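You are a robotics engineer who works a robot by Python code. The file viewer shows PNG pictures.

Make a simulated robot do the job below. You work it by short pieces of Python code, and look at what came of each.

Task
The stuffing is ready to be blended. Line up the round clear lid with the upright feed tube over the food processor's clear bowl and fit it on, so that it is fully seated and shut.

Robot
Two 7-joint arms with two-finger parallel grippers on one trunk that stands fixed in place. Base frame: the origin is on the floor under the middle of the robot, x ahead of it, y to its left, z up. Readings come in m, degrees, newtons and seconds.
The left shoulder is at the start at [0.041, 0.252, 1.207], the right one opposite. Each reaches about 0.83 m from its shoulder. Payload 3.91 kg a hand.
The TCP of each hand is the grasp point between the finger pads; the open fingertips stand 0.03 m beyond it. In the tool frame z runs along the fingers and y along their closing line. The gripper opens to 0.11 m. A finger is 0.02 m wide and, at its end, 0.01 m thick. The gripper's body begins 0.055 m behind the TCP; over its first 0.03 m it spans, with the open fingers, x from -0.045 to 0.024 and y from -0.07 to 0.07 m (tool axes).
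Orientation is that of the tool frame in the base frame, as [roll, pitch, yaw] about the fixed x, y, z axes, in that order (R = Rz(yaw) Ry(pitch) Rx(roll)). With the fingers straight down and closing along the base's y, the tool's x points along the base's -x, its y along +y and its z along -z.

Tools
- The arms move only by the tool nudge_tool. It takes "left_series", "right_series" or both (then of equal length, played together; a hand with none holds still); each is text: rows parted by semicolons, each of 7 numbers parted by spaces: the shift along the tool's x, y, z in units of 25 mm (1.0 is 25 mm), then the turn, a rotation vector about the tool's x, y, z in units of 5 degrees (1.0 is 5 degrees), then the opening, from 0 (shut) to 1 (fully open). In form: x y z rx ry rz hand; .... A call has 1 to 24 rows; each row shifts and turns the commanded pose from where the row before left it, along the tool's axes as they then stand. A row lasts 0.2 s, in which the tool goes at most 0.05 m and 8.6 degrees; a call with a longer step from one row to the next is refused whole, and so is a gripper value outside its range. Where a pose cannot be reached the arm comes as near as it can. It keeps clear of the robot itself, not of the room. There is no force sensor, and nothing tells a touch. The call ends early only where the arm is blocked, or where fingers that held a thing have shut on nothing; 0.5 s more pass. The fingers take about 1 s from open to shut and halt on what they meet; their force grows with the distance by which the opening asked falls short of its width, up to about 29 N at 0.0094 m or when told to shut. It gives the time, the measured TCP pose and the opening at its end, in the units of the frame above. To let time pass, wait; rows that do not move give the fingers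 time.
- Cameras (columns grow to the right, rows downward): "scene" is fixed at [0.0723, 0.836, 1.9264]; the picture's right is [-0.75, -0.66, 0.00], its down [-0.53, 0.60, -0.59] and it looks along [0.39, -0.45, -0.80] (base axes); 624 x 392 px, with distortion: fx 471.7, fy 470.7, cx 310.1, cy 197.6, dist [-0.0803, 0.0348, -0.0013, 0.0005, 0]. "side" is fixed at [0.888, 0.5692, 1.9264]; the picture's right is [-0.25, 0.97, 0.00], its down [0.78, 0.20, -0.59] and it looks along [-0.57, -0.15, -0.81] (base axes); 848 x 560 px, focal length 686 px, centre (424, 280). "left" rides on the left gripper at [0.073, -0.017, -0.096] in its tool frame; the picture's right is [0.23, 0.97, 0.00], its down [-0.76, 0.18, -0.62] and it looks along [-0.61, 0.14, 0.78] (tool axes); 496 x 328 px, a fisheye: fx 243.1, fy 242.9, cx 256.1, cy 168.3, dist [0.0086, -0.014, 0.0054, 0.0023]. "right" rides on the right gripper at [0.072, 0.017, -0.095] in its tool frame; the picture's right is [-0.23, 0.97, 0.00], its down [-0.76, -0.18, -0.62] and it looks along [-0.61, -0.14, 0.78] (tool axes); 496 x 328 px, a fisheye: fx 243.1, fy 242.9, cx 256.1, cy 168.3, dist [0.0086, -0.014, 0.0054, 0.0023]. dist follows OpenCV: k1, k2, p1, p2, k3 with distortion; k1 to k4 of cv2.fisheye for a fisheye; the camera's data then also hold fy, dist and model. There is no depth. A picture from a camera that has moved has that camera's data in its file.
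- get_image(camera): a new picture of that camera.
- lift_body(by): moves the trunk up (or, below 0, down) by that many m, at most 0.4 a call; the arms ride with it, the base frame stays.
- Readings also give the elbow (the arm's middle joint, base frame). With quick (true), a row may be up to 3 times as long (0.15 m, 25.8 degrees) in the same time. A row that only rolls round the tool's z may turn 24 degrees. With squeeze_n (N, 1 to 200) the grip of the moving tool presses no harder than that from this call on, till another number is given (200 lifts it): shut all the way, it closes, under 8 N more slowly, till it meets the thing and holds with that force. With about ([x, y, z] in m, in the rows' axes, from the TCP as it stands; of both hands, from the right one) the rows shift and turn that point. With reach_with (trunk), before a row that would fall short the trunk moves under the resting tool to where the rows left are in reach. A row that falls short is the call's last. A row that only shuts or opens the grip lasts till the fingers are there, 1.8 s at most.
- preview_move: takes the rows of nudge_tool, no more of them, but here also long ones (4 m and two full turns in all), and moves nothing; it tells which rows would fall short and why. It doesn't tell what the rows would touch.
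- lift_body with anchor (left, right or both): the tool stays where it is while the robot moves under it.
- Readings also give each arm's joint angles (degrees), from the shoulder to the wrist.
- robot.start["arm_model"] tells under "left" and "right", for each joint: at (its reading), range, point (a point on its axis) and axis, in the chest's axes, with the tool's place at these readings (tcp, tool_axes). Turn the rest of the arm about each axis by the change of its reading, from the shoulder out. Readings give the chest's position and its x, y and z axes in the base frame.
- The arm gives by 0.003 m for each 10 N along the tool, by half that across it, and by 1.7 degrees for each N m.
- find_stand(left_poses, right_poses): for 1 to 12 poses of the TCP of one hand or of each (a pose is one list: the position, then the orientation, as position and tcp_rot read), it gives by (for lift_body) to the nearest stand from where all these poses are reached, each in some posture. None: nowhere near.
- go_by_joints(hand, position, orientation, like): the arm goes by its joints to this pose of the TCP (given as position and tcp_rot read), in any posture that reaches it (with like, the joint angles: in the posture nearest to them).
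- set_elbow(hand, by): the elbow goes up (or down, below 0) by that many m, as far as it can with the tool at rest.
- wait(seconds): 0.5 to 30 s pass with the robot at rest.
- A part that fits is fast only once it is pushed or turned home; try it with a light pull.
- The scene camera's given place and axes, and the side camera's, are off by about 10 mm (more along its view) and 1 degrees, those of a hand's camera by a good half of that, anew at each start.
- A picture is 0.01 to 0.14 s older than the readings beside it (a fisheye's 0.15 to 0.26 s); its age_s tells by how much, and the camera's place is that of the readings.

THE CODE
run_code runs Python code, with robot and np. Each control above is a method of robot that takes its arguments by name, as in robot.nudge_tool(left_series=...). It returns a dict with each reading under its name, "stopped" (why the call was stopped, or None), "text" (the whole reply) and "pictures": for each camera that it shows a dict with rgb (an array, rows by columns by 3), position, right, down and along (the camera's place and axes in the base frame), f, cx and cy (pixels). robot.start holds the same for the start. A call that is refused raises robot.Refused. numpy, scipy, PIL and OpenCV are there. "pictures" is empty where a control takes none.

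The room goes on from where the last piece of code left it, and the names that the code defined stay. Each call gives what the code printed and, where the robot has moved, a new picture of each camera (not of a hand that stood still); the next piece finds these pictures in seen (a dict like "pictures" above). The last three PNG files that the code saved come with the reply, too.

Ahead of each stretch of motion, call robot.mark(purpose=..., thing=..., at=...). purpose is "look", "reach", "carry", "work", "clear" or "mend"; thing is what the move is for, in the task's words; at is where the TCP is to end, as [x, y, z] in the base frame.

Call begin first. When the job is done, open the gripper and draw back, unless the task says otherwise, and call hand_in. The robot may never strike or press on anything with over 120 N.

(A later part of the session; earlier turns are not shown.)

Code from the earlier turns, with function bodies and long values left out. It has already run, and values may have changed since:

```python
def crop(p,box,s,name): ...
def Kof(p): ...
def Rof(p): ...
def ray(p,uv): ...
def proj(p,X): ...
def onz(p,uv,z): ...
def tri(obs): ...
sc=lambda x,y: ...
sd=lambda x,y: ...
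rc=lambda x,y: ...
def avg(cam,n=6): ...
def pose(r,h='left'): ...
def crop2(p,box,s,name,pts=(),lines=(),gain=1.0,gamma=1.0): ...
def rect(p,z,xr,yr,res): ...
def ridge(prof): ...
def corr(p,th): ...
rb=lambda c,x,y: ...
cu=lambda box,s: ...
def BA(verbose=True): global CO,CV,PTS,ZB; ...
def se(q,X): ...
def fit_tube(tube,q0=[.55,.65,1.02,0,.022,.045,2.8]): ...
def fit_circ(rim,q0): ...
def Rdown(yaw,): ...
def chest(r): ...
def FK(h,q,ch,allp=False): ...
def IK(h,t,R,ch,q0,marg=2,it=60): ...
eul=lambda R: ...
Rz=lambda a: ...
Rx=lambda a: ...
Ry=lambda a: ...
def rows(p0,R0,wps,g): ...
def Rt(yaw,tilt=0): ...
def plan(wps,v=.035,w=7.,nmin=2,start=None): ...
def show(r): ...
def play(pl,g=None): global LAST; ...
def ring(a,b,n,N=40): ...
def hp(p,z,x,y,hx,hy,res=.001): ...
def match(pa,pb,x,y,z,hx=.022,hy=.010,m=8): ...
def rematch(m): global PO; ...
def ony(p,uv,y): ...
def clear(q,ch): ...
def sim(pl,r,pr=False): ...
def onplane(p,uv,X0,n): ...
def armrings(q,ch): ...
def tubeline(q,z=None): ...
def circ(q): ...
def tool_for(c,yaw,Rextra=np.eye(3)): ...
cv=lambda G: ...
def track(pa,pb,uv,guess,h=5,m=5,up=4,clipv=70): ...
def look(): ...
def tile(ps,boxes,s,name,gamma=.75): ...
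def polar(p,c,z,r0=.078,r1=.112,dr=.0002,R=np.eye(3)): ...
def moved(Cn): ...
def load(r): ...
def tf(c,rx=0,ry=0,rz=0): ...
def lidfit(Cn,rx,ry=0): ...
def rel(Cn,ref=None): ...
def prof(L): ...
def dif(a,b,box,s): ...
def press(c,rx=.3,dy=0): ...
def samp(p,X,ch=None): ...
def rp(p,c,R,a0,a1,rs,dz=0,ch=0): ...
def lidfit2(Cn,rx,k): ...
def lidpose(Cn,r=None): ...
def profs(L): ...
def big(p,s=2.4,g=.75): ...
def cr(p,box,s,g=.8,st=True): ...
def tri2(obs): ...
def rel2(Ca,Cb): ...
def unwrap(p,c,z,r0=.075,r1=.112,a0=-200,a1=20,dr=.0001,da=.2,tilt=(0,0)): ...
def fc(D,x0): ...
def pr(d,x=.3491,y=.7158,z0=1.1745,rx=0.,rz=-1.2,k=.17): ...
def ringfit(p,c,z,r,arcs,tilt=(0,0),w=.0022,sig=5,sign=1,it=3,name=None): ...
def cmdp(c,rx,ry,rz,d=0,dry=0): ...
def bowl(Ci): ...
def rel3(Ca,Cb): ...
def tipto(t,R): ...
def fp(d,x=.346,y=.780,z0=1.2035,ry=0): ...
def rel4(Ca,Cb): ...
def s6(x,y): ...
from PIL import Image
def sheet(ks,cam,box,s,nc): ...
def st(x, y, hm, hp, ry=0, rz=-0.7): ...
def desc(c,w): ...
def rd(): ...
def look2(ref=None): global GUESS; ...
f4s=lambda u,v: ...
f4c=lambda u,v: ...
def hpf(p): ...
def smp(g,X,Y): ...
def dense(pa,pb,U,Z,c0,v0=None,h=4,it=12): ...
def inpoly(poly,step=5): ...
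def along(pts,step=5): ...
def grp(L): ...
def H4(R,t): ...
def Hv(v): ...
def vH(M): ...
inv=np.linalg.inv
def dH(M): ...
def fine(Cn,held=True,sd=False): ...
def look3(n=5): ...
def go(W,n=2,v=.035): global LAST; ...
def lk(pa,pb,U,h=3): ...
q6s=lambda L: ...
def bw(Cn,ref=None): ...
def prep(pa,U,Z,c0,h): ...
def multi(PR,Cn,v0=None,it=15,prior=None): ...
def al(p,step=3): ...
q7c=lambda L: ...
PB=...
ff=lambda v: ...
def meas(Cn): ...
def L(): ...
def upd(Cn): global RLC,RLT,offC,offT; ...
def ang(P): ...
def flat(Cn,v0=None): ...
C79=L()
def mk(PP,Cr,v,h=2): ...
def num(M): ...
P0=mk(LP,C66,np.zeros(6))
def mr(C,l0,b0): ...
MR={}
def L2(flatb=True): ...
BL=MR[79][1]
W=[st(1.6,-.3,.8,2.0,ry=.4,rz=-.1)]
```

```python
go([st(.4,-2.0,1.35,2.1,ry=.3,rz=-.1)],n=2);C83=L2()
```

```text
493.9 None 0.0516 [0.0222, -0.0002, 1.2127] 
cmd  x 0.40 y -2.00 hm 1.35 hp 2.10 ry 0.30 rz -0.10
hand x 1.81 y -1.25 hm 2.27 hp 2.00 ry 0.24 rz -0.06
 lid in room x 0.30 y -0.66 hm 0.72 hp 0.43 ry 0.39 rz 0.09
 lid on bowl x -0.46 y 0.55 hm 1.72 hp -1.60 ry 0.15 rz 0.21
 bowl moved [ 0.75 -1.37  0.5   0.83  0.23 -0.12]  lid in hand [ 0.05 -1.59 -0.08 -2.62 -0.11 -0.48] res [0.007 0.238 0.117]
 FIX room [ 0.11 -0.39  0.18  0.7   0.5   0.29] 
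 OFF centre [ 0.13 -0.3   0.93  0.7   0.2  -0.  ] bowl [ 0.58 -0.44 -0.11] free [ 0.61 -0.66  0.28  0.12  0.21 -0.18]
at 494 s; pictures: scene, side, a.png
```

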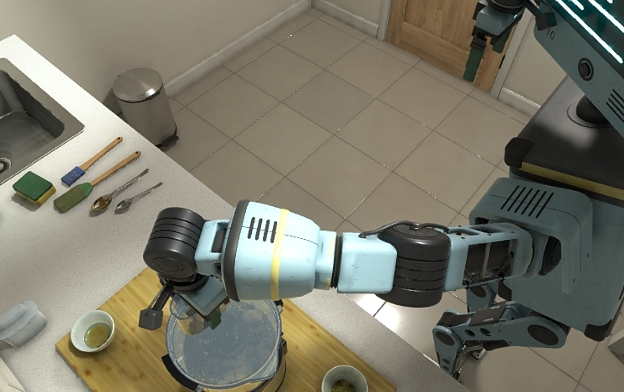

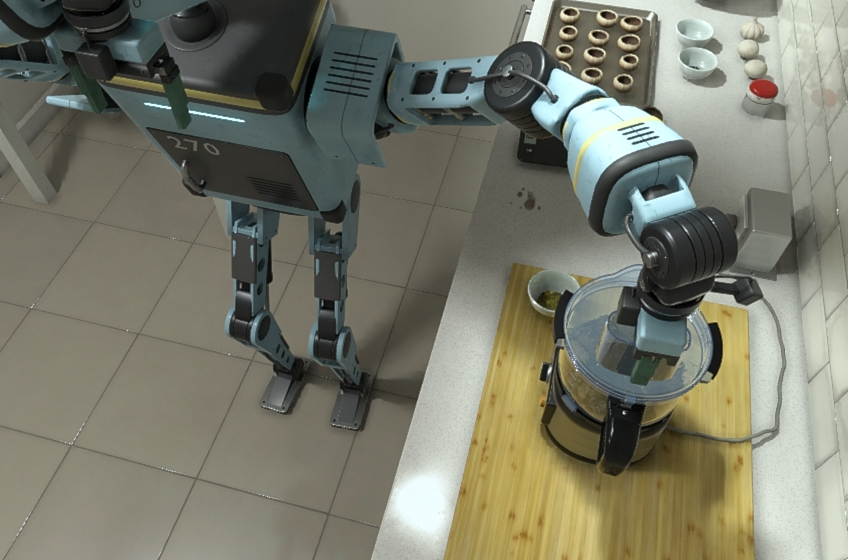

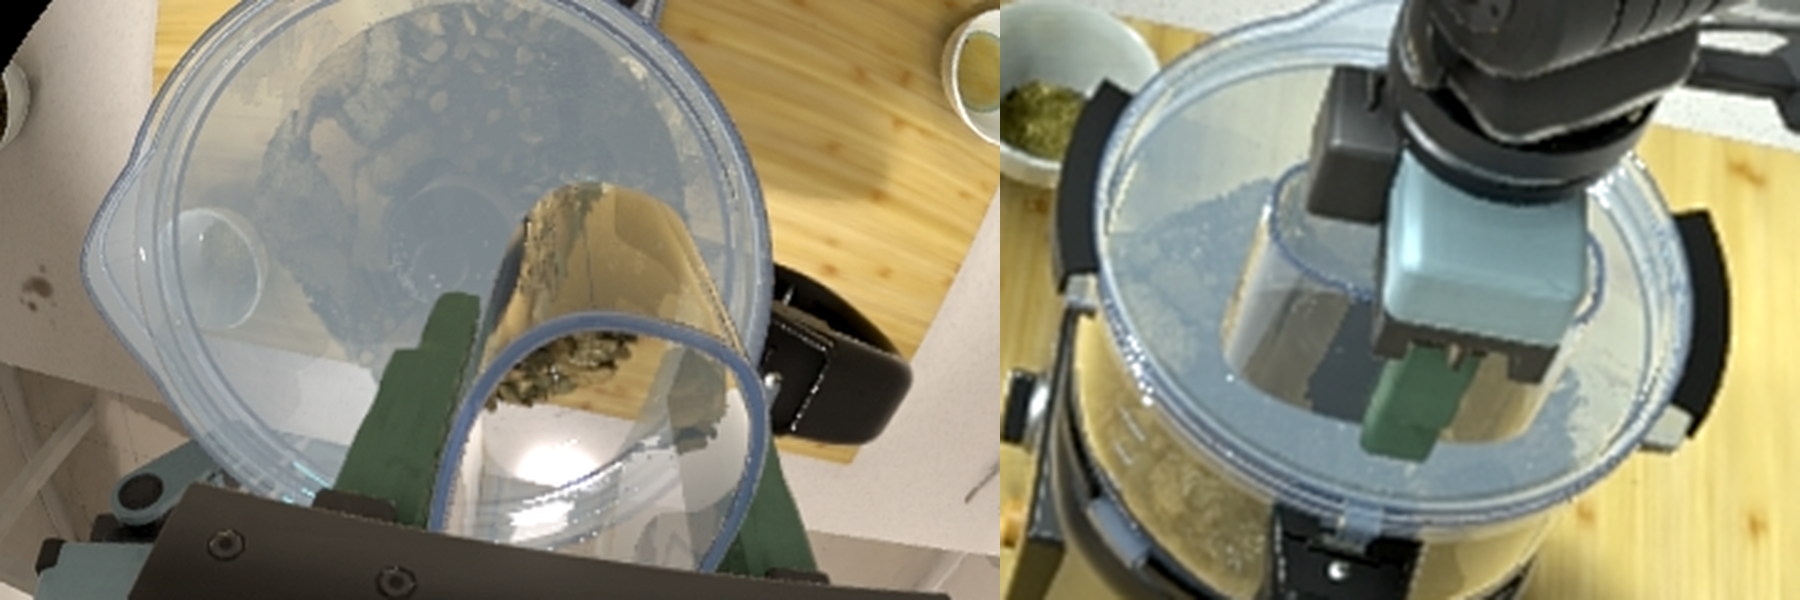

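```python
go([st(.45,-1.85,-.6,.3,ry=.3,rz=-.1)],n=3);C84=L2()
```

```text
495.0 None 0.0516 [0.0222, -0.0002, 1.2127] 
cmd  x 0.45 y -1.85 hm -0.60 hp 0.30 ry 0.30 rz -0.10
hand x 1.35 y -0.99 hm -0.22 hp 0.23 ry 0.34 rz -0.06
 lid in room x -0.02 y -0.82 hm -0.61 hp -0.12 ry 0.33 rz 0.16
 lid on bowl x -0.58 y 0.22 hm -0.32 hp -1.43 ry 0.15 rz 0.27
 bowl moved [ 0.55 -1.13  0.5   0.44  0.18 -0.11]  lid in hand [ 0.1  -1.62 -0.01 -2.63 -0.14 -0.43] res [0.006 0.191 0.129]
 FIX room [ 0.04 -0.42 -1.26  0.06  0.42  0.34] 
 OFF centre [ 0.11 -0.3  -0.51  0.06  0.12  0.02] bowl [ 0.53 -0.47 -0.08] free [ 0.58 -0.58  0.16  0.1   0.22 -0.19]
at 500 s; pictures: scene, side, a.png
```

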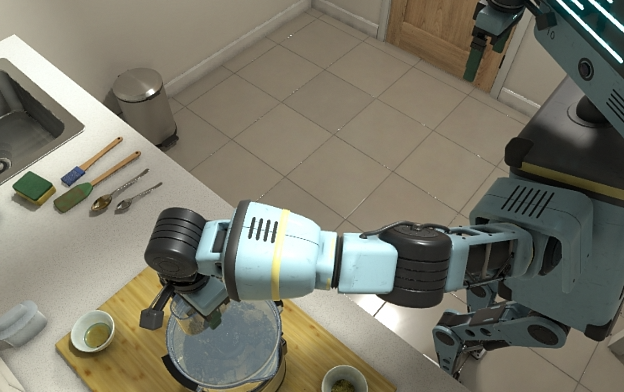

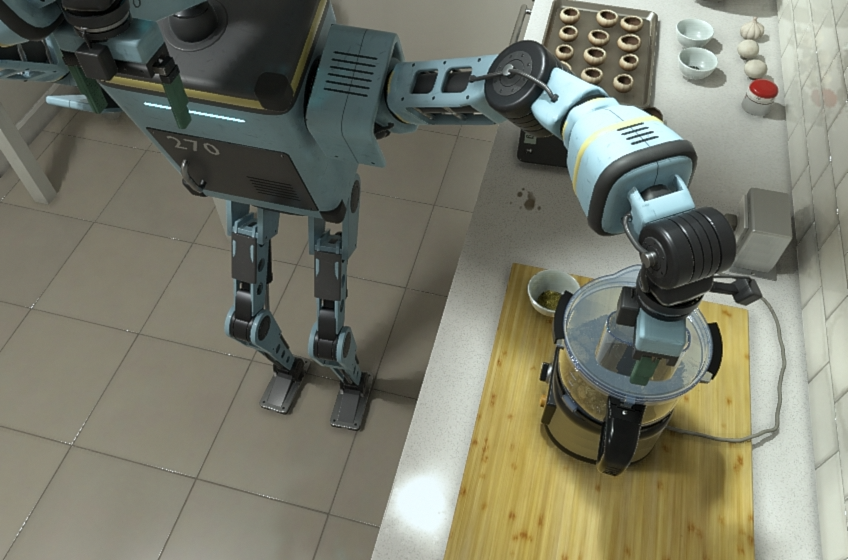

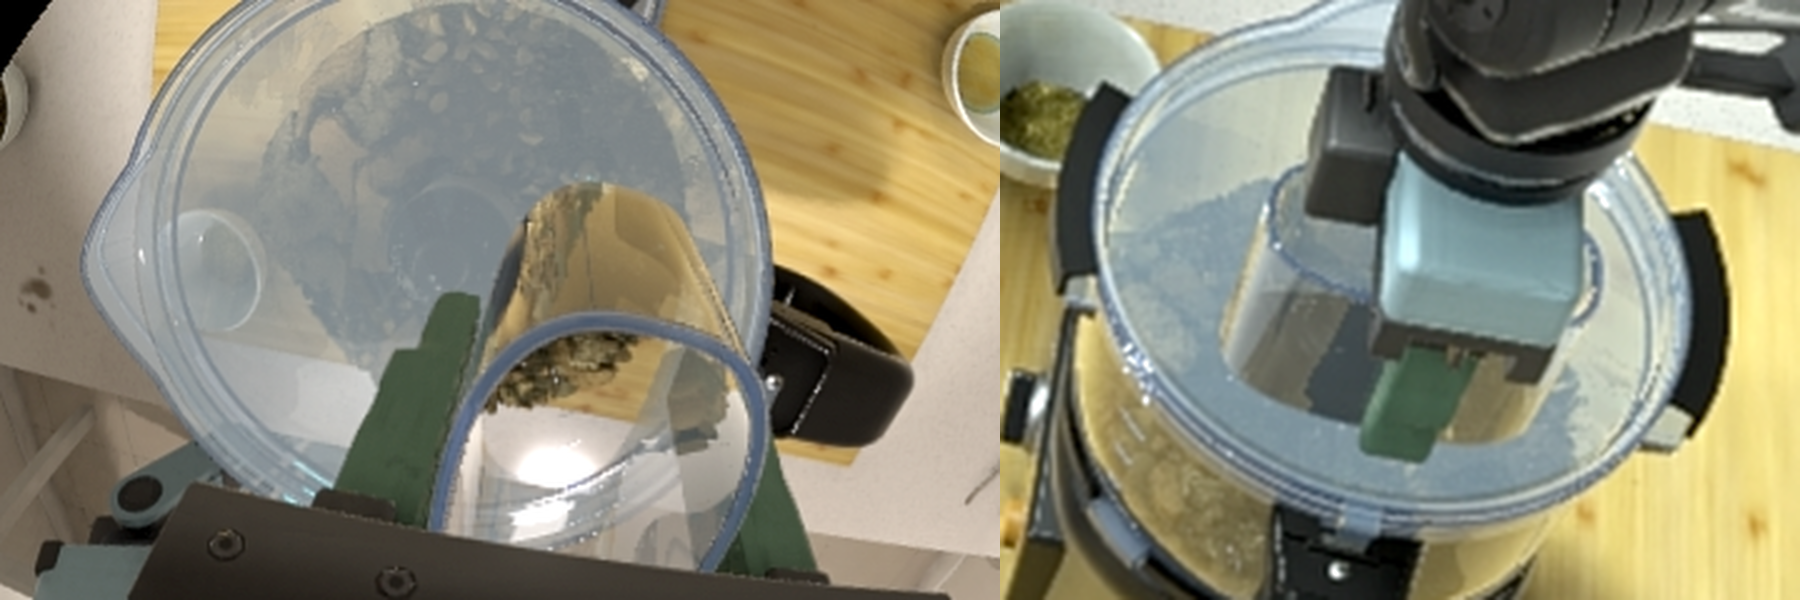

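```python
go([st(.7,-1.05,1.2,2.1,ry=.3,rz=-.1)],n=2);C85=L2()
```

```text
505.1 None 0.0516 [0.0223, -0.0004, 1.2126] 
cmd  x 0.70 y -1.05 hm 1.20 hp 2.10 ry 0.30 rz -0.10
hand x 1.27 y -1.20 hm -0.11 hp -0.38 ry 0.14 rz 0.14
 lid in room x -0.12 y -0.06 hm -0.25 hp 0.28 ry 0.30 rz 0.24
 lid on bowl x -0.59 y 1.10 hm 0.69 hp -1.58 ry 0.18 rz 0.36
 bowl moved [ 0.46 -1.31  0.44  0.77  0.13 -0.12]  lid in hand [ 0.05 -1.58 -0.1  -2.55 -0.08 -0.37] res [0.006 0.209 0.158]
 FIX room [-0.09  0.47 -0.4   0.65  0.39  0.3 ] 
 OFF centre [-0.07  0.53  0.35  0.65  0.09  0.  ] bowl [ 0.58 -0.42 -0.1 ] free [ 0.47 -0.49 -0.    0.07  0.15 -0.2 ]
at 506 s; pictures: scene, side, a.png
```

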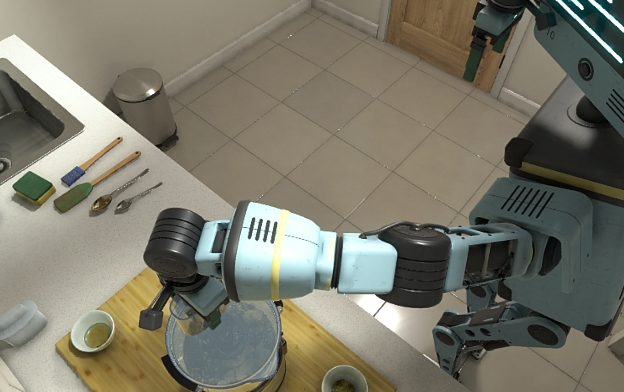

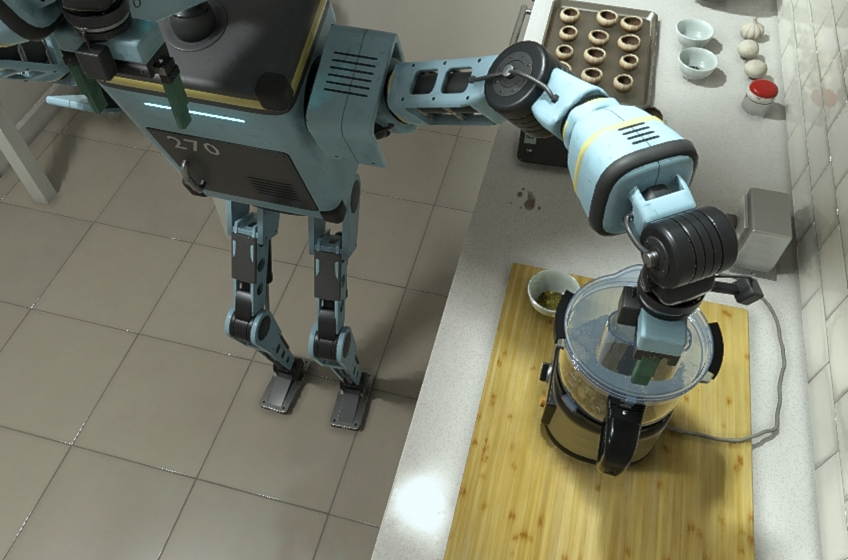

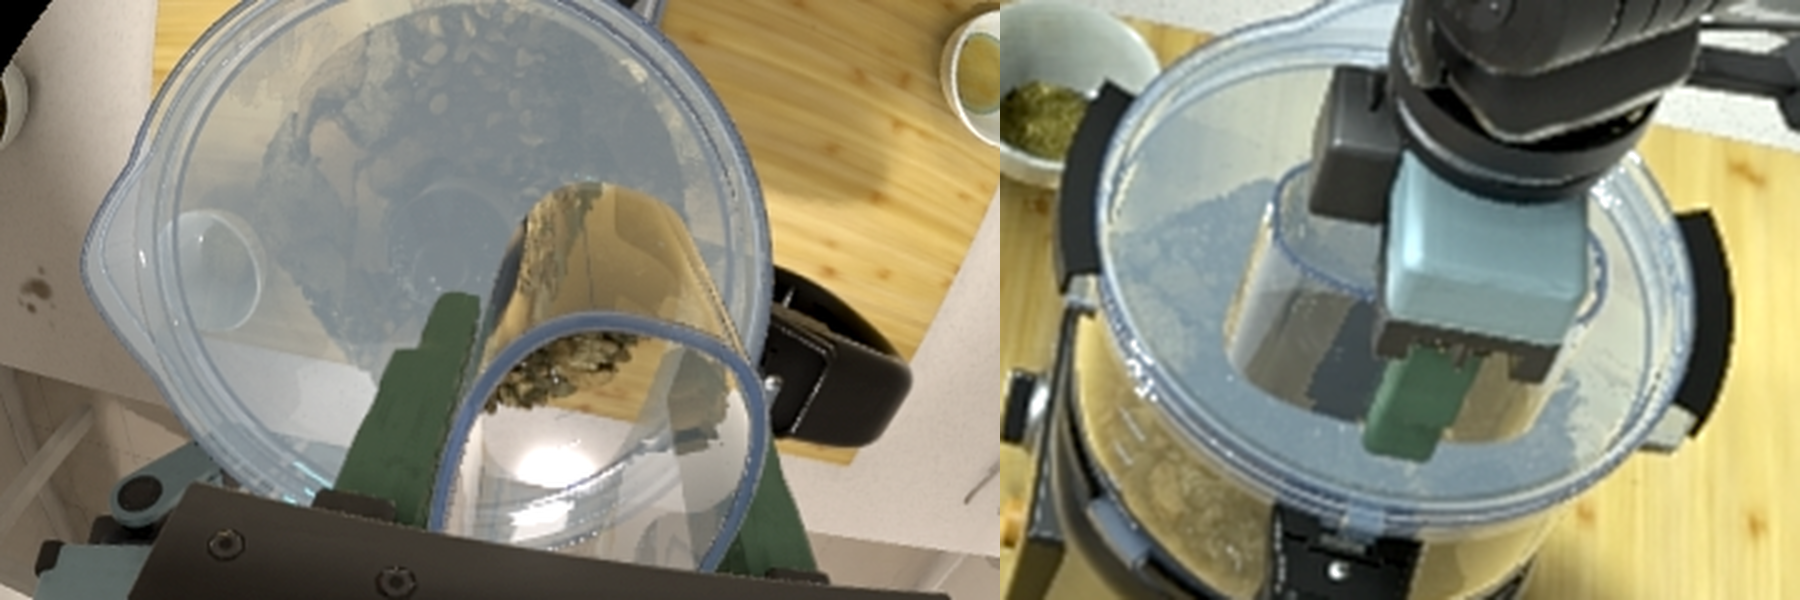

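```python
go([st(.85,-1.55,1.3,2.1,ry=.3,rz=-.1)],n=2);C86=L2()
```

```text
506.9 None 0.0516 [0.0223, -0.0001, 1.2127] 
cmd  x 0.85 y -1.55 hm 1.30 hp 2.10 ry 0.30 rz -0.10
hand x -0.44 y 0.30 hm 0.42 hp 0.88 ry 0.14 rz -0.16
 lid in room x -0.06 y 0.07 hm -0.13 hp 0.52 ry 0.31 rz 0.23
 lid on bowl x -0.51 y 1.20 hm 0.74 hp -1.25 ry 0.19 rz 0.36
 bowl moved [ 0.44 -1.28  0.43  0.73  0.12 -0.13]  lid in hand [ 0.05 -1.58 -0.12 -2.53 -0.08 -0.35] res [0.007 0.248 0.164]
 FIX room [-0.09  0.47 -0.42  0.66  0.4   0.3 ] 
 OFF centre [-0.06  0.53  0.33  0.66  0.1   0.  ] bowl [ 0.57 -0.41 -0.11] free [ 0.46 -0.48 -0.02  0.06  0.16 -0.19]
at 507 s; pictures: scene, side, a.png
```

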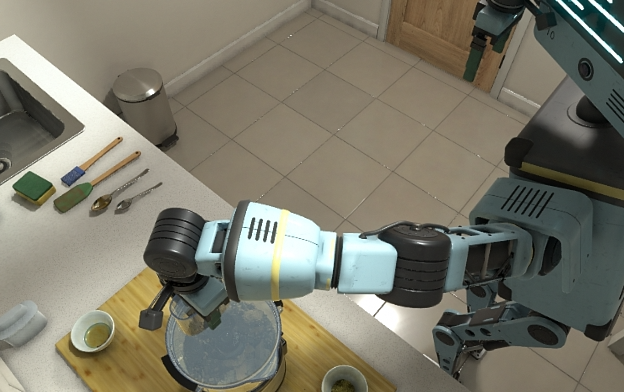

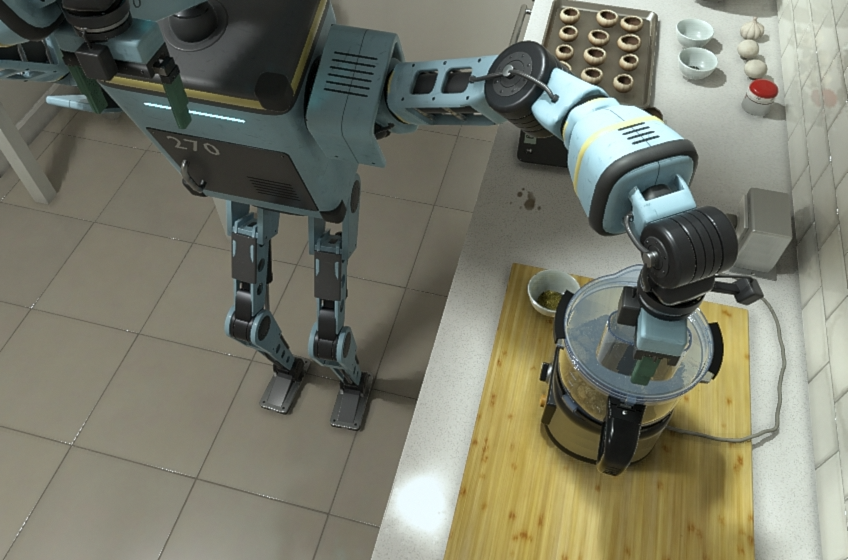

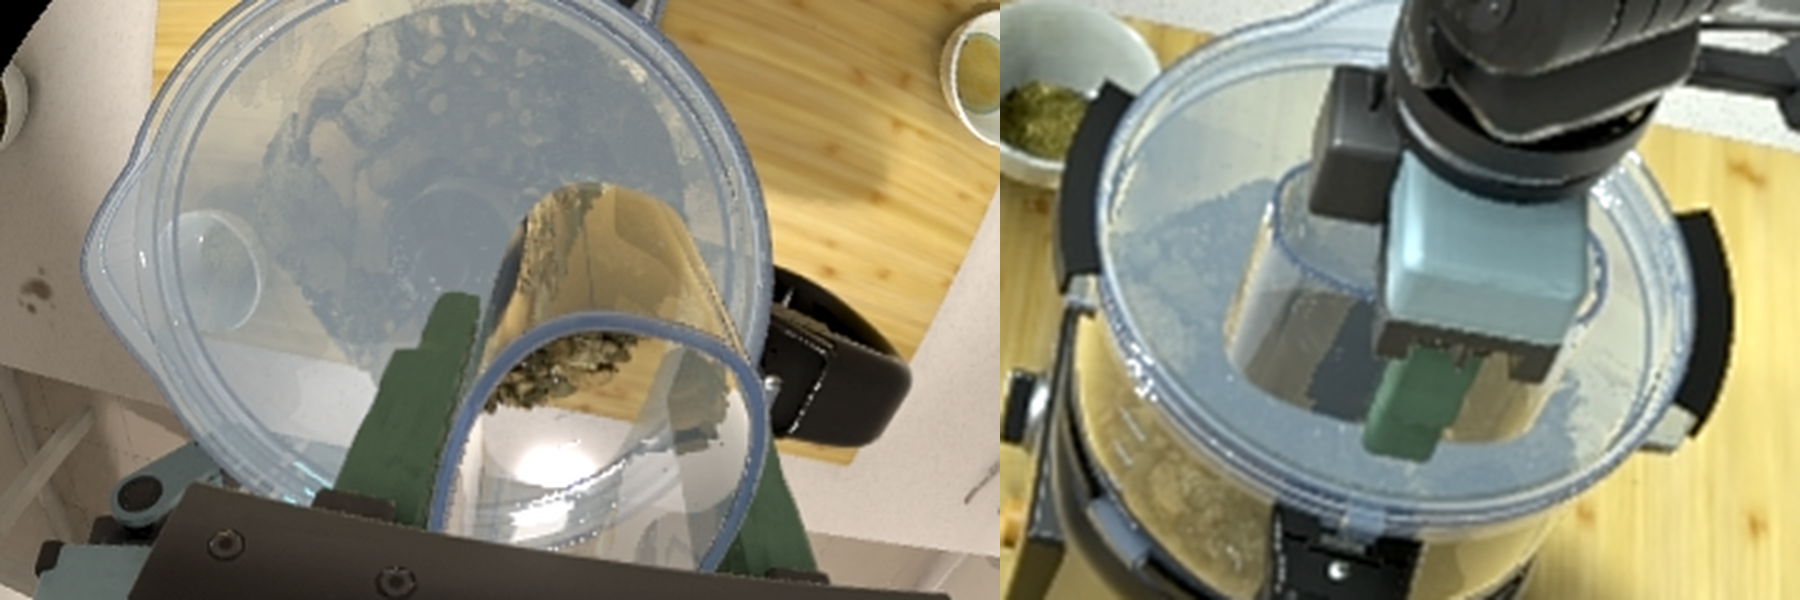

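```python
go([st(.85,-1.9,1.7,2.4,ry=.3,rz=-.1)],n=2);C87=L2()
```

```text
507.4 None 0.0516 [0.0223, -0.0001, 1.2127] 
cmd  x 0.85 y -1.90 hm 1.70 hp 2.40 ry 0.30 rz -0.10
hand x 1.36 y -0.50 hm 0.92 hp 1.38 ry 0.14 rz -0.16
 lid in room x 0.13 y -1.03 hm 0.46 hp 0.81 ry 0.25 rz 0.15
 lid on bowl x -0.54 y 0.02 hm 0.68 hp -0.76 ry -0.03 rz 0.25
 bowl moved [ 0.66 -1.15  0.67  0.49  0.28 -0.09]  lid in hand [ 0.08 -1.62 -0.03 -2.63 -0.12 -0.42] res [0.007 0.233 0.119]
 FIX room [ 0.18 -0.61 -0.03  0.99  0.34  0.27] 
 OFF centre [ 0.23 -0.57  0.72  0.99  0.04 -0.02] bowl [ 0.55 -0.39 -0.11] free [ 0.52 -0.51  0.12  0.08  0.19 -0.2 ]
at 513 s; pictures: scene, side, a.png
```

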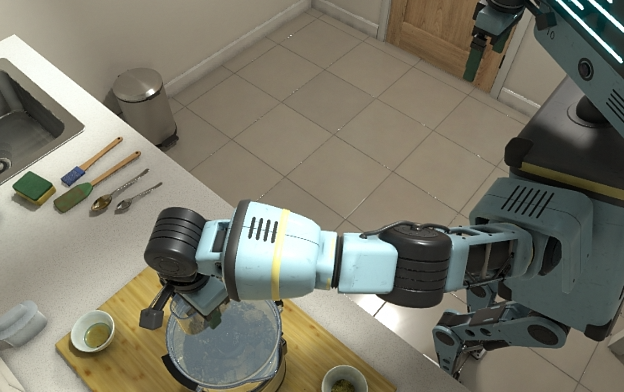

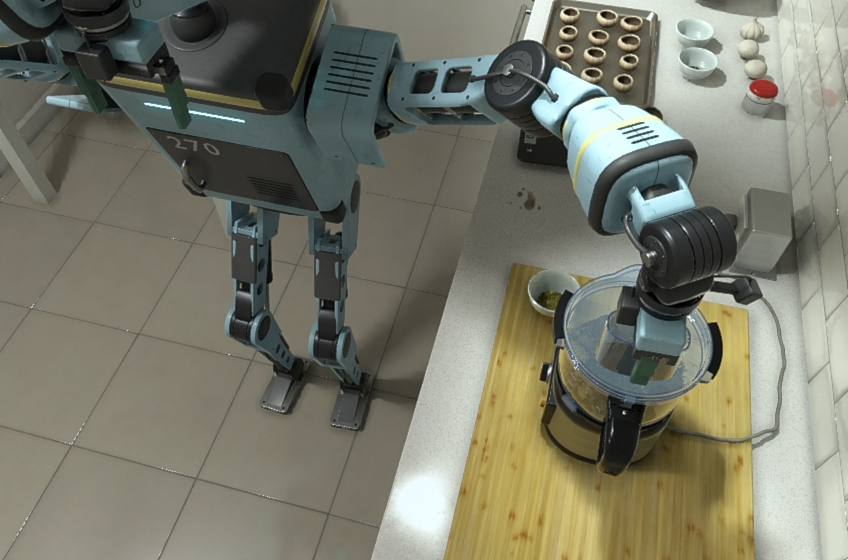

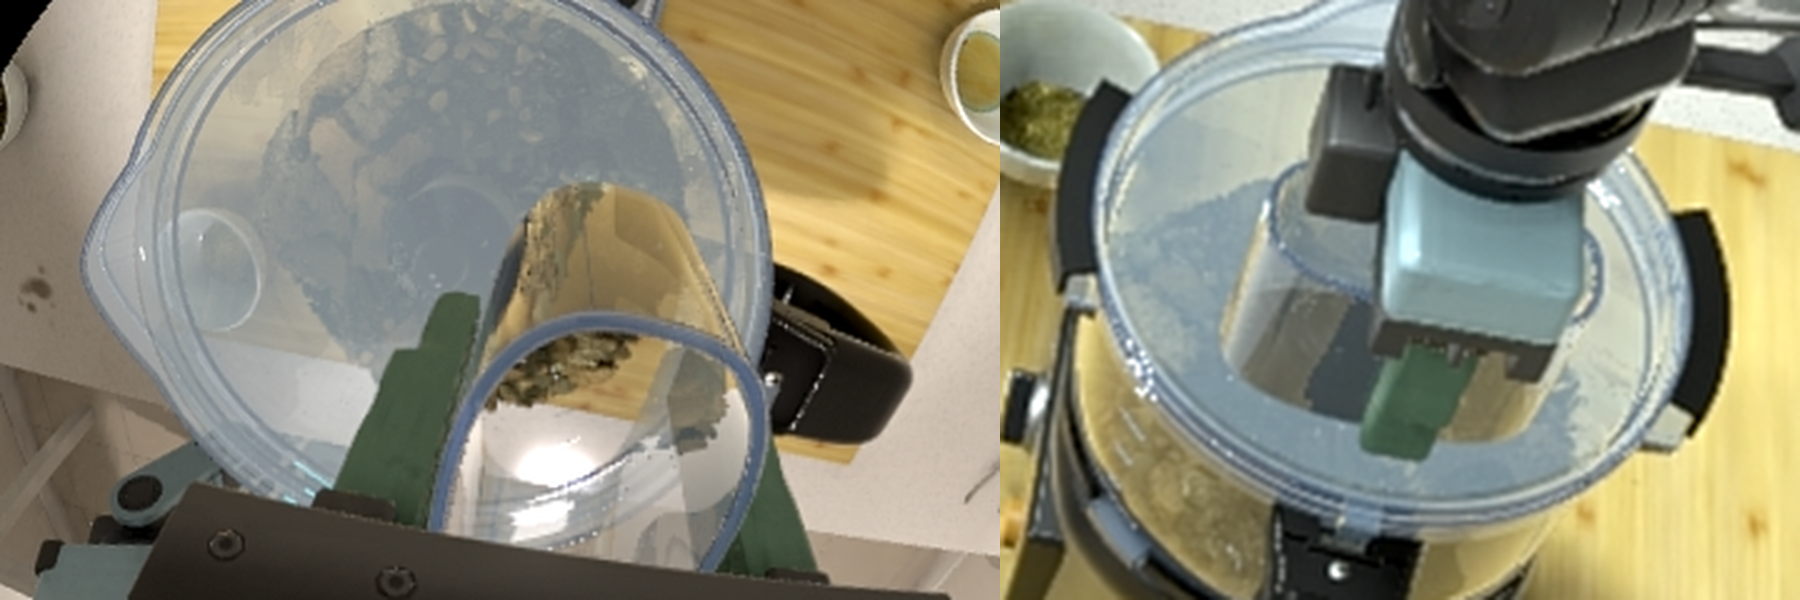

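```python
go([st(.95,-1.38,1.0,1.7,ry=.3,rz=-.1),st(.95,-1.38,-.8,.0,ry=.3,rz=-.1)],n=2);C88=L2()
```

```text
517.7 None 0.0516 [0.0219, -0.0003, 1.2128] 
cmd  x 0.95 y -1.38 hm -0.80 hp 0.00 ry 0.30 rz -0.10
hand x -0.39 y 1.63 hm 0.88 hp 0.97 ry 0.24 rz -0.06
 lid in room x -0.07 y -0.17 hm -0.42 hp -0.12 ry 0.42 rz 0.15
 lid on bowl x -0.67 y 0.90 hm 0.26 hp -1.84 ry 0.22 rz 0.31
 bowl moved [ 0.59 -1.2   0.5   0.66  0.2  -0.17]  lid in hand [ 0.06 -1.58 -0.07 -2.58 -0.1  -0.42] res [0.006 0.217 0.147]
 FIX room [-0.15  0.02 -0.92  0.13  0.5   0.23] 
 OFF centre [-0.06  0.17 -0.17  0.13  0.2  -0.07] bowl [ 0.52 -0.5  -0.1 ] free [ 0.49 -0.54  0.09  0.06  0.14 -0.21]
at 523 s; pictures: scene, side, a.png
```

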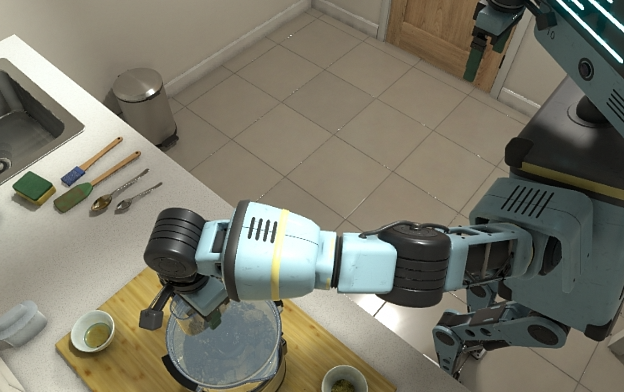

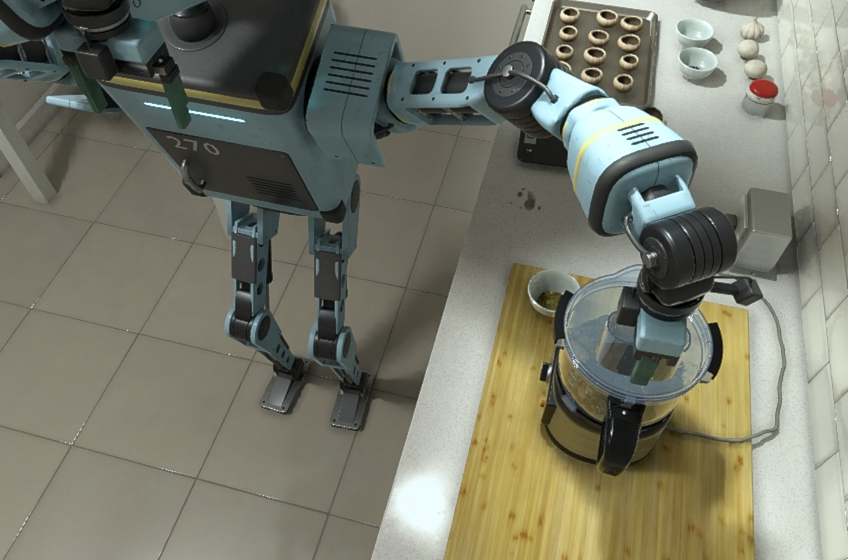

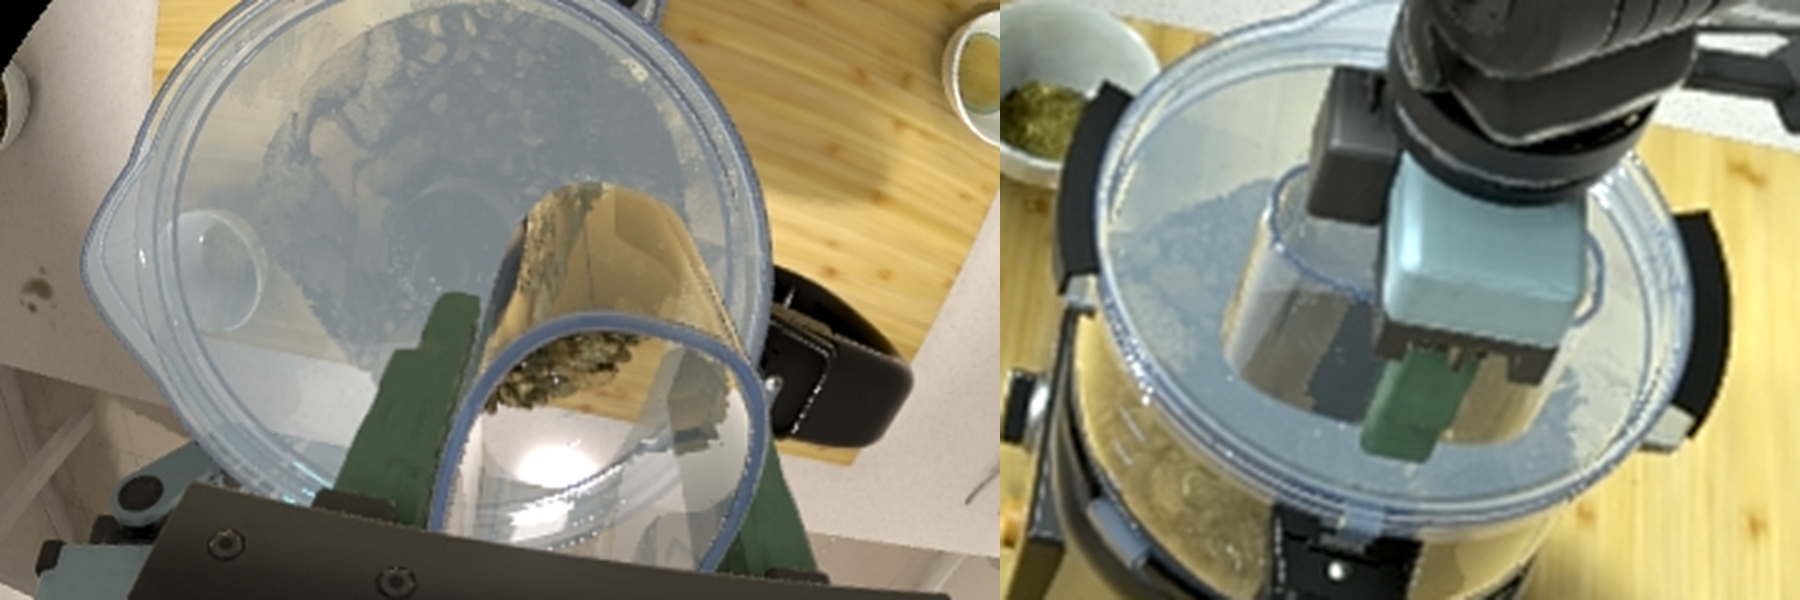

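```python
go([st(1.1,-1.57,1.1,1.8,ry=.3,rz=-.1),st(1.1,-1.57,-.8,.0,ry=.3,rz=-.1)],n=2);C89=L2()
```

```text
527.9 None 0.0516 [0.0222, -0.0003, 1.2127] 
cmd  x 1.10 y -1.57 hm -0.80 hp 0.00 ry 0.30 rz -0.10
hand x -0.04 y 1.54 hm 0.80 hp 0.90 ry 0.14 rz -0.06
 lid in room x 0.16 y -0.24 hm -0.56 hp -0.14 ry 0.39 rz 0.19
 lid on bowl x -0.39 y 0.74 hm -0.31 hp -1.31 ry 0.19 rz 0.39
 bowl moved [ 0.55 -1.07  0.45  0.39  0.19 -0.2 ]  lid in hand [ 0.06 -1.58 -0.11 -2.55 -0.08 -0.39] res [0.006 0.209 0.145]
 FIX room [ 0.02  0.04 -0.95  0.05  0.48  0.22] 
 OFF centre [ 0.06  0.21 -0.2   0.05  0.18 -0.03] bowl [ 0.55 -0.53 -0.15] free [ 0.51 -0.54  0.1  -0.05  0.14 -0.22]
at 533 s; pictures: scene, side, a.png
```

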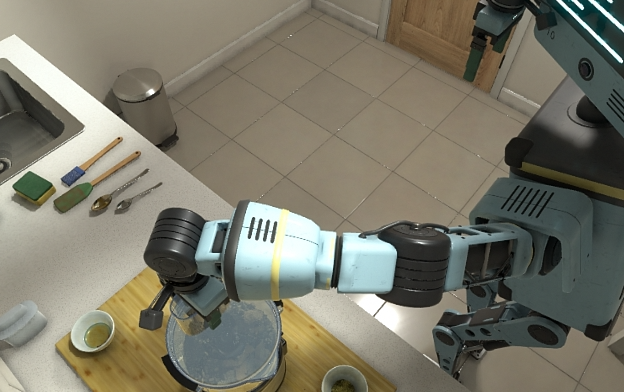

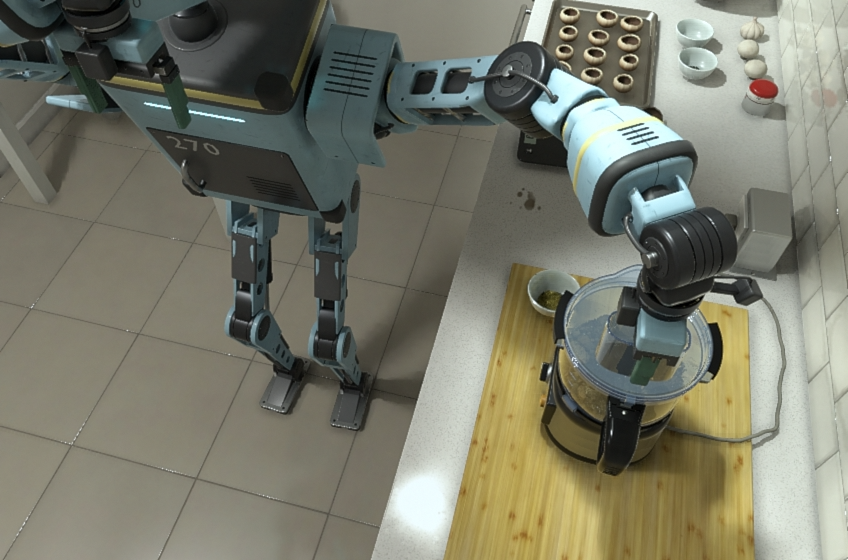

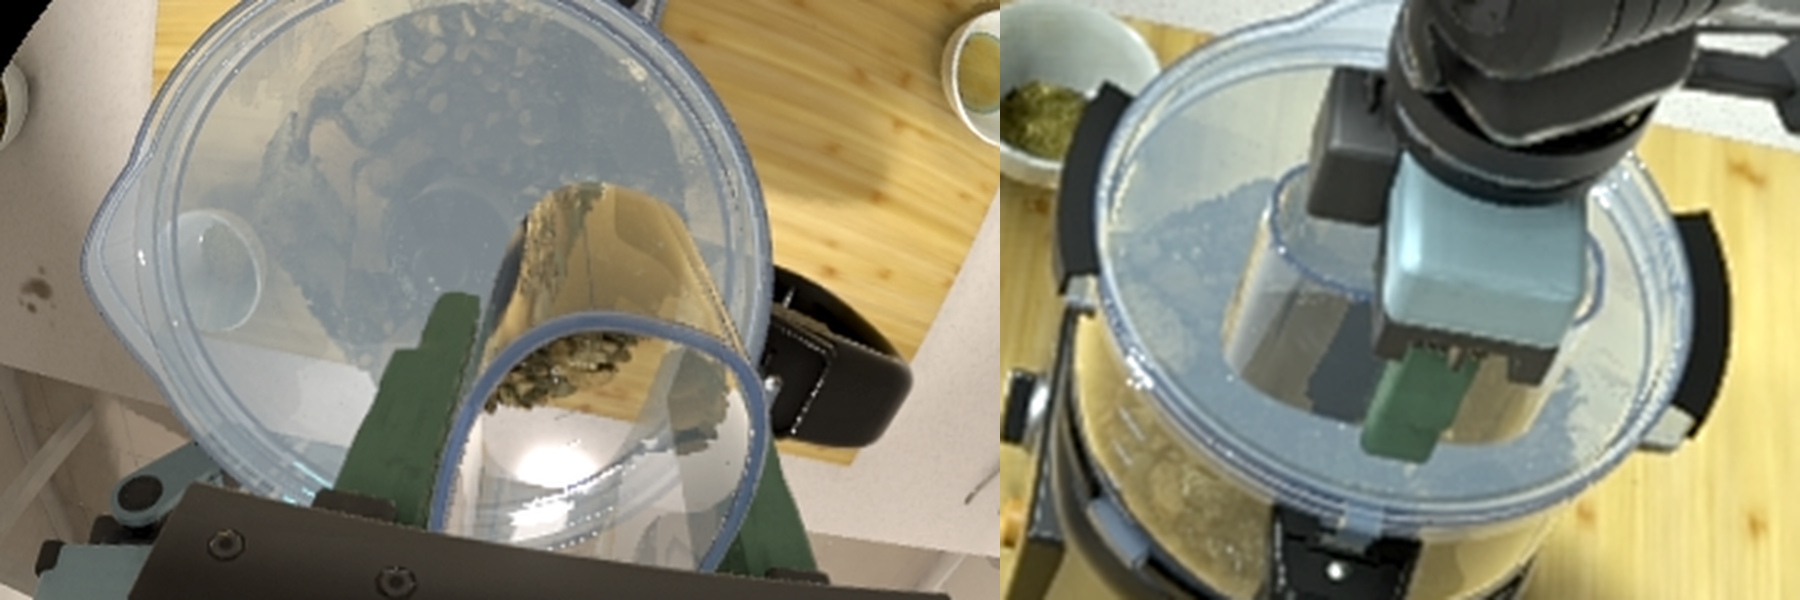

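```python
go([st(1.15,-1.65,2.0,2.8,ry=.3,rz=-.1),st(1.15,-1.65,-.8,.0,ry=.3,rz=-.1)],n=3);C90=L2()
```

```text
538.3 None 0.0516 [0.0222, -0.0002, 1.2127] 
cmd  x 1.15 y -1.65 hm -0.80 hp 0.00 ry 0.30 rz -0.10
hand x 0.06 y 1.64 hm 0.70 hp 0.80 ry 0.14 rz -0.06
 lid in room x 0.32 y -0.06 hm -0.66 hp -0.44 ry 0.34 rz 0.21
 lid on bowl x -0.30 y 0.93 hm -0.42 hp -1.86 ry 0.11 rz 0.46
 bowl moved [ 0.61 -1.1   0.58  0.46  0.23 -0.25]  lid in hand [ 0.07 -1.59 -0.15 -2.52 -0.07 -0.34] res [0.007 0.226 0.172]
 FIX room [ 0.2   0.3  -1.01 -0.61  0.45  0.22] 
 OFF centre [ 0.29  0.58 -0.26 -0.61  0.15 -0.05] bowl [ 0.51 -0.63 -0.13] free [ 0.46 -0.68  0.08  0.02  0.18 -0.22]
at 544 s; pictures: scene, side, a.png
```

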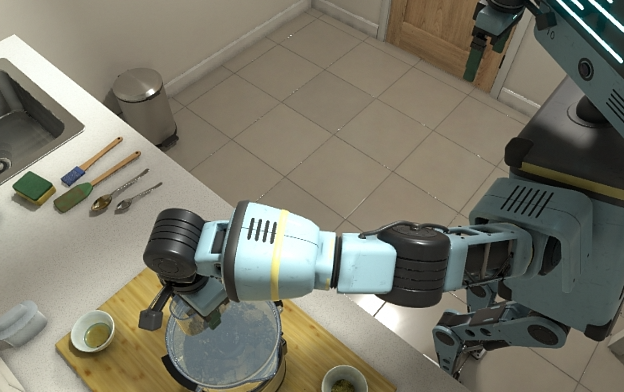

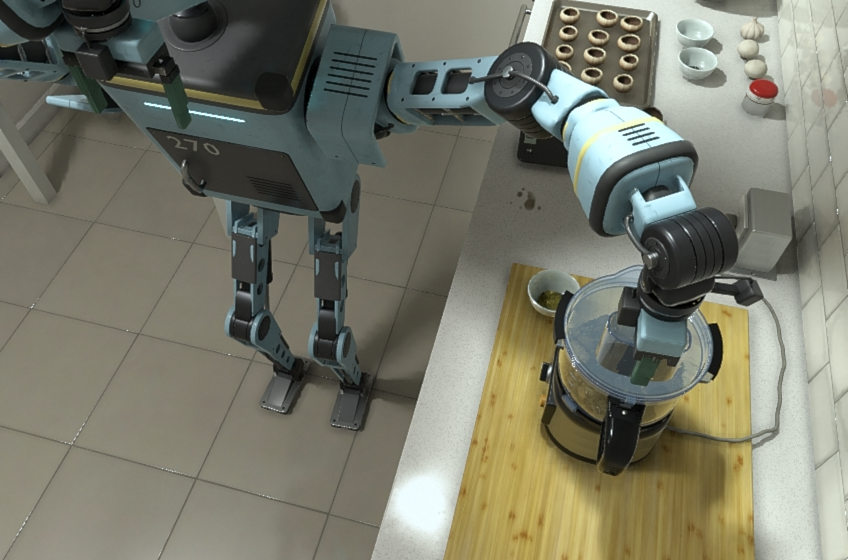

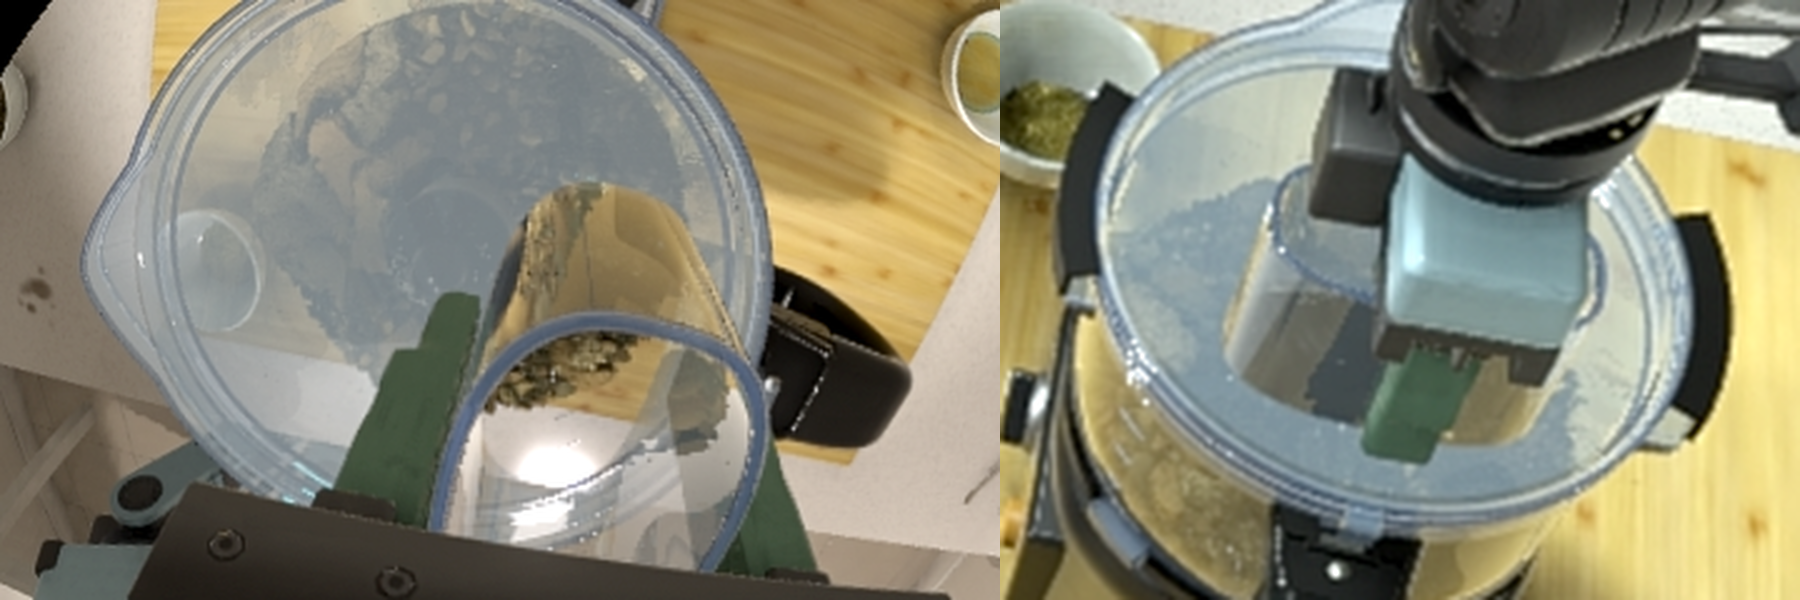

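```python
go([st(1.15,-2.05,2.0,2.8,ry=.3,rz=-.1),st(1.15,-2.05,-.8,.1,ry=.3,rz=-.1)],n=3);C91=L2()
```

```text
549.4 None 0.0516 [0.0222, -0.0004, 1.2127] 
cmd  x 1.15 y -2.05 hm -0.80 hp 0.10 ry 0.30 rz -0.10
hand x 1.70 y -0.59 hm 0.48 hp 0.58 ry 0.24 rz -0.16
 lid in room x 0.79 y -1.08 hm -0.29 hp -0.39 ry 0.34 rz 0.02
 lid on bowl x 0.17 y 0.04 hm -0.07 hp -1.48 ry 0.11 rz 0.26
 bowl moved [ 0.61 -1.2   0.43  0.36  0.22 -0.23]  lid in hand [ 0.15 -1.71 -0.07 -2.76 -0.18 -0.53] res [0.007 0.196 0.107]
 FIX room [ 0.64 -0.58 -1.05  0.11  0.47  0.21] 
 OFF centre [ 0.74 -0.33 -0.3   0.11  0.17 -0.03] bowl [ 0.5  -0.6  -0.15] free [ 0.49 -0.68  0.1   0.03  0.15 -0.24]
at 554 s; pictures: scene, side, a.png
```

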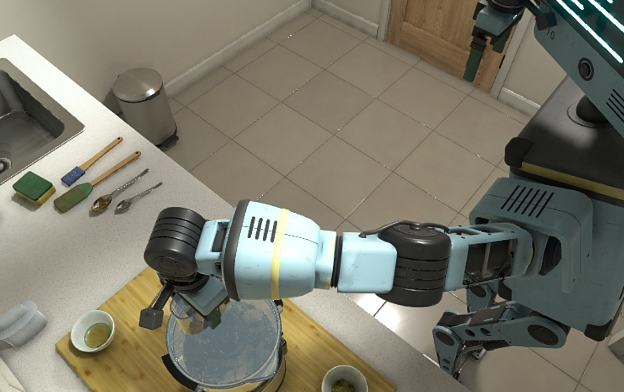

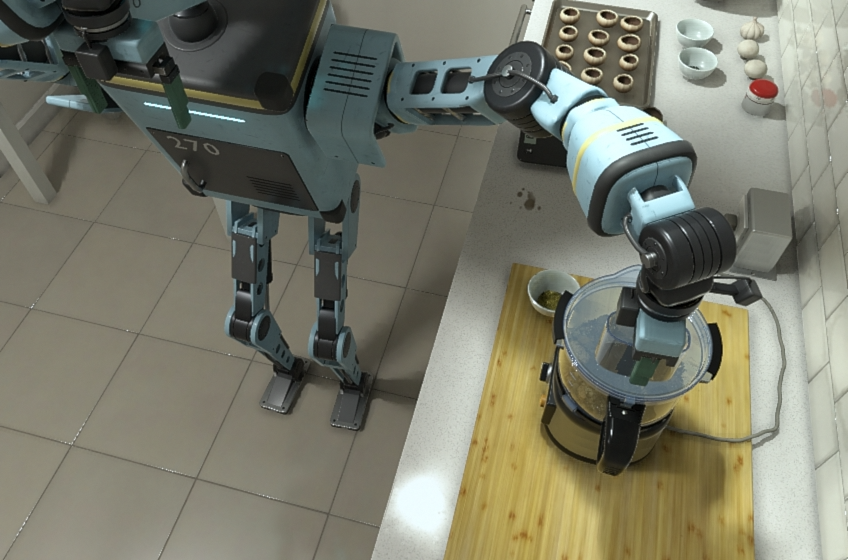

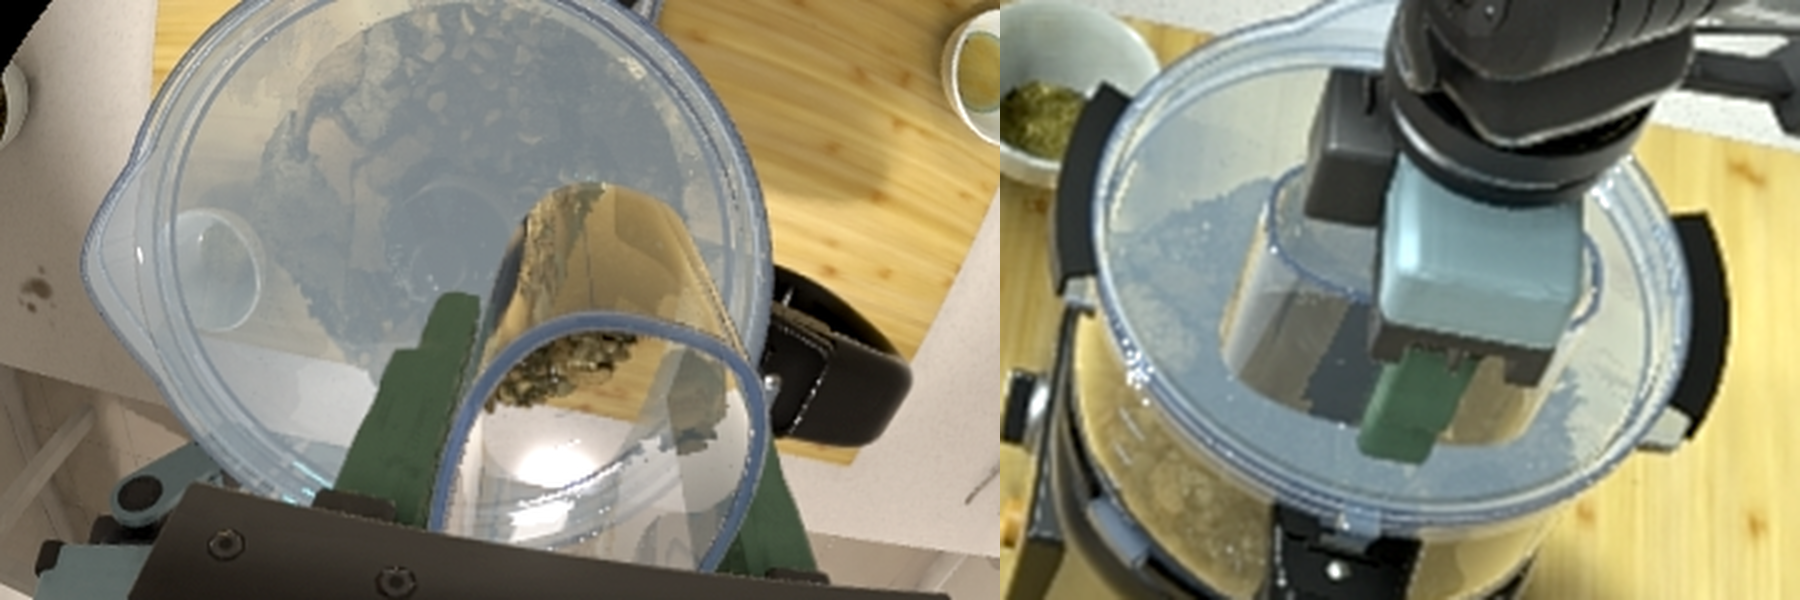

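```python
def off(Cn):
    Wm,Bm,Lm=Cn['fine'];l,b=Cn['lb'];a=num(inv(Hv(b))@Hv(l))-[-.6,.35,-.85,0,.3,.4];h=num(inv(Hv(b))@inv(Wm)@Lm)-[-.6,.35,-.85,0,.3,.4]+[-.03,.36,-.42,.25,.1,.1]
    o=(a+h)/2;print(' offset',o.round(2),'(fixed',a[:2].round(2),'hand',h[:2].round(2),')');return o
S=np.array([.7,-1.68,1.5,2.3])
go([st(*S,ry=.3,rz=-.1)],n=1);C92=L2();o=off(C92)
```

```text
559.0 None 0.0516 [0.0218, -0.0002, 1.2128] 
cmd  x 0.70 y -1.68 hm 1.50 hp 2.30 ry 0.30 rz -0.10
hand x 1.06 y 1.34 hm 1.40 hp 1.50 ry 0.14 rz -0.06
 lid in room x 0.11 y 0.06 hm 0.56 hp 1.01 ry 0.33 rz 0.21
 lid on bowl x -0.36 y 1.24 hm 1.19 hp -0.62 ry 0.15 rz 0.41
 bowl moved [ 0.46 -1.3   0.48  0.62  0.18 -0.2 ]  lid in hand [ 0.05 -1.58 -0.09 -2.56 -0.07 -0.37] res [0.007 0.208 0.168]
 FIX room [0.13 0.38 0.28 1.3  0.38 0.29] 
 OFF centre [0.21 0.69 1.03 1.3  0.08 0.02] bowl [ 0.52 -0.65 -0.13] free [ 0.48 -0.73  0.03  0.05  0.19 -0.2 ]
 offset [0.15 0.71 1.06 1.28 0.1  0.03] (fixed [0.21 0.69] hand [0.08 0.72] )
at 564 s; pictures: scene, side, a.png
```

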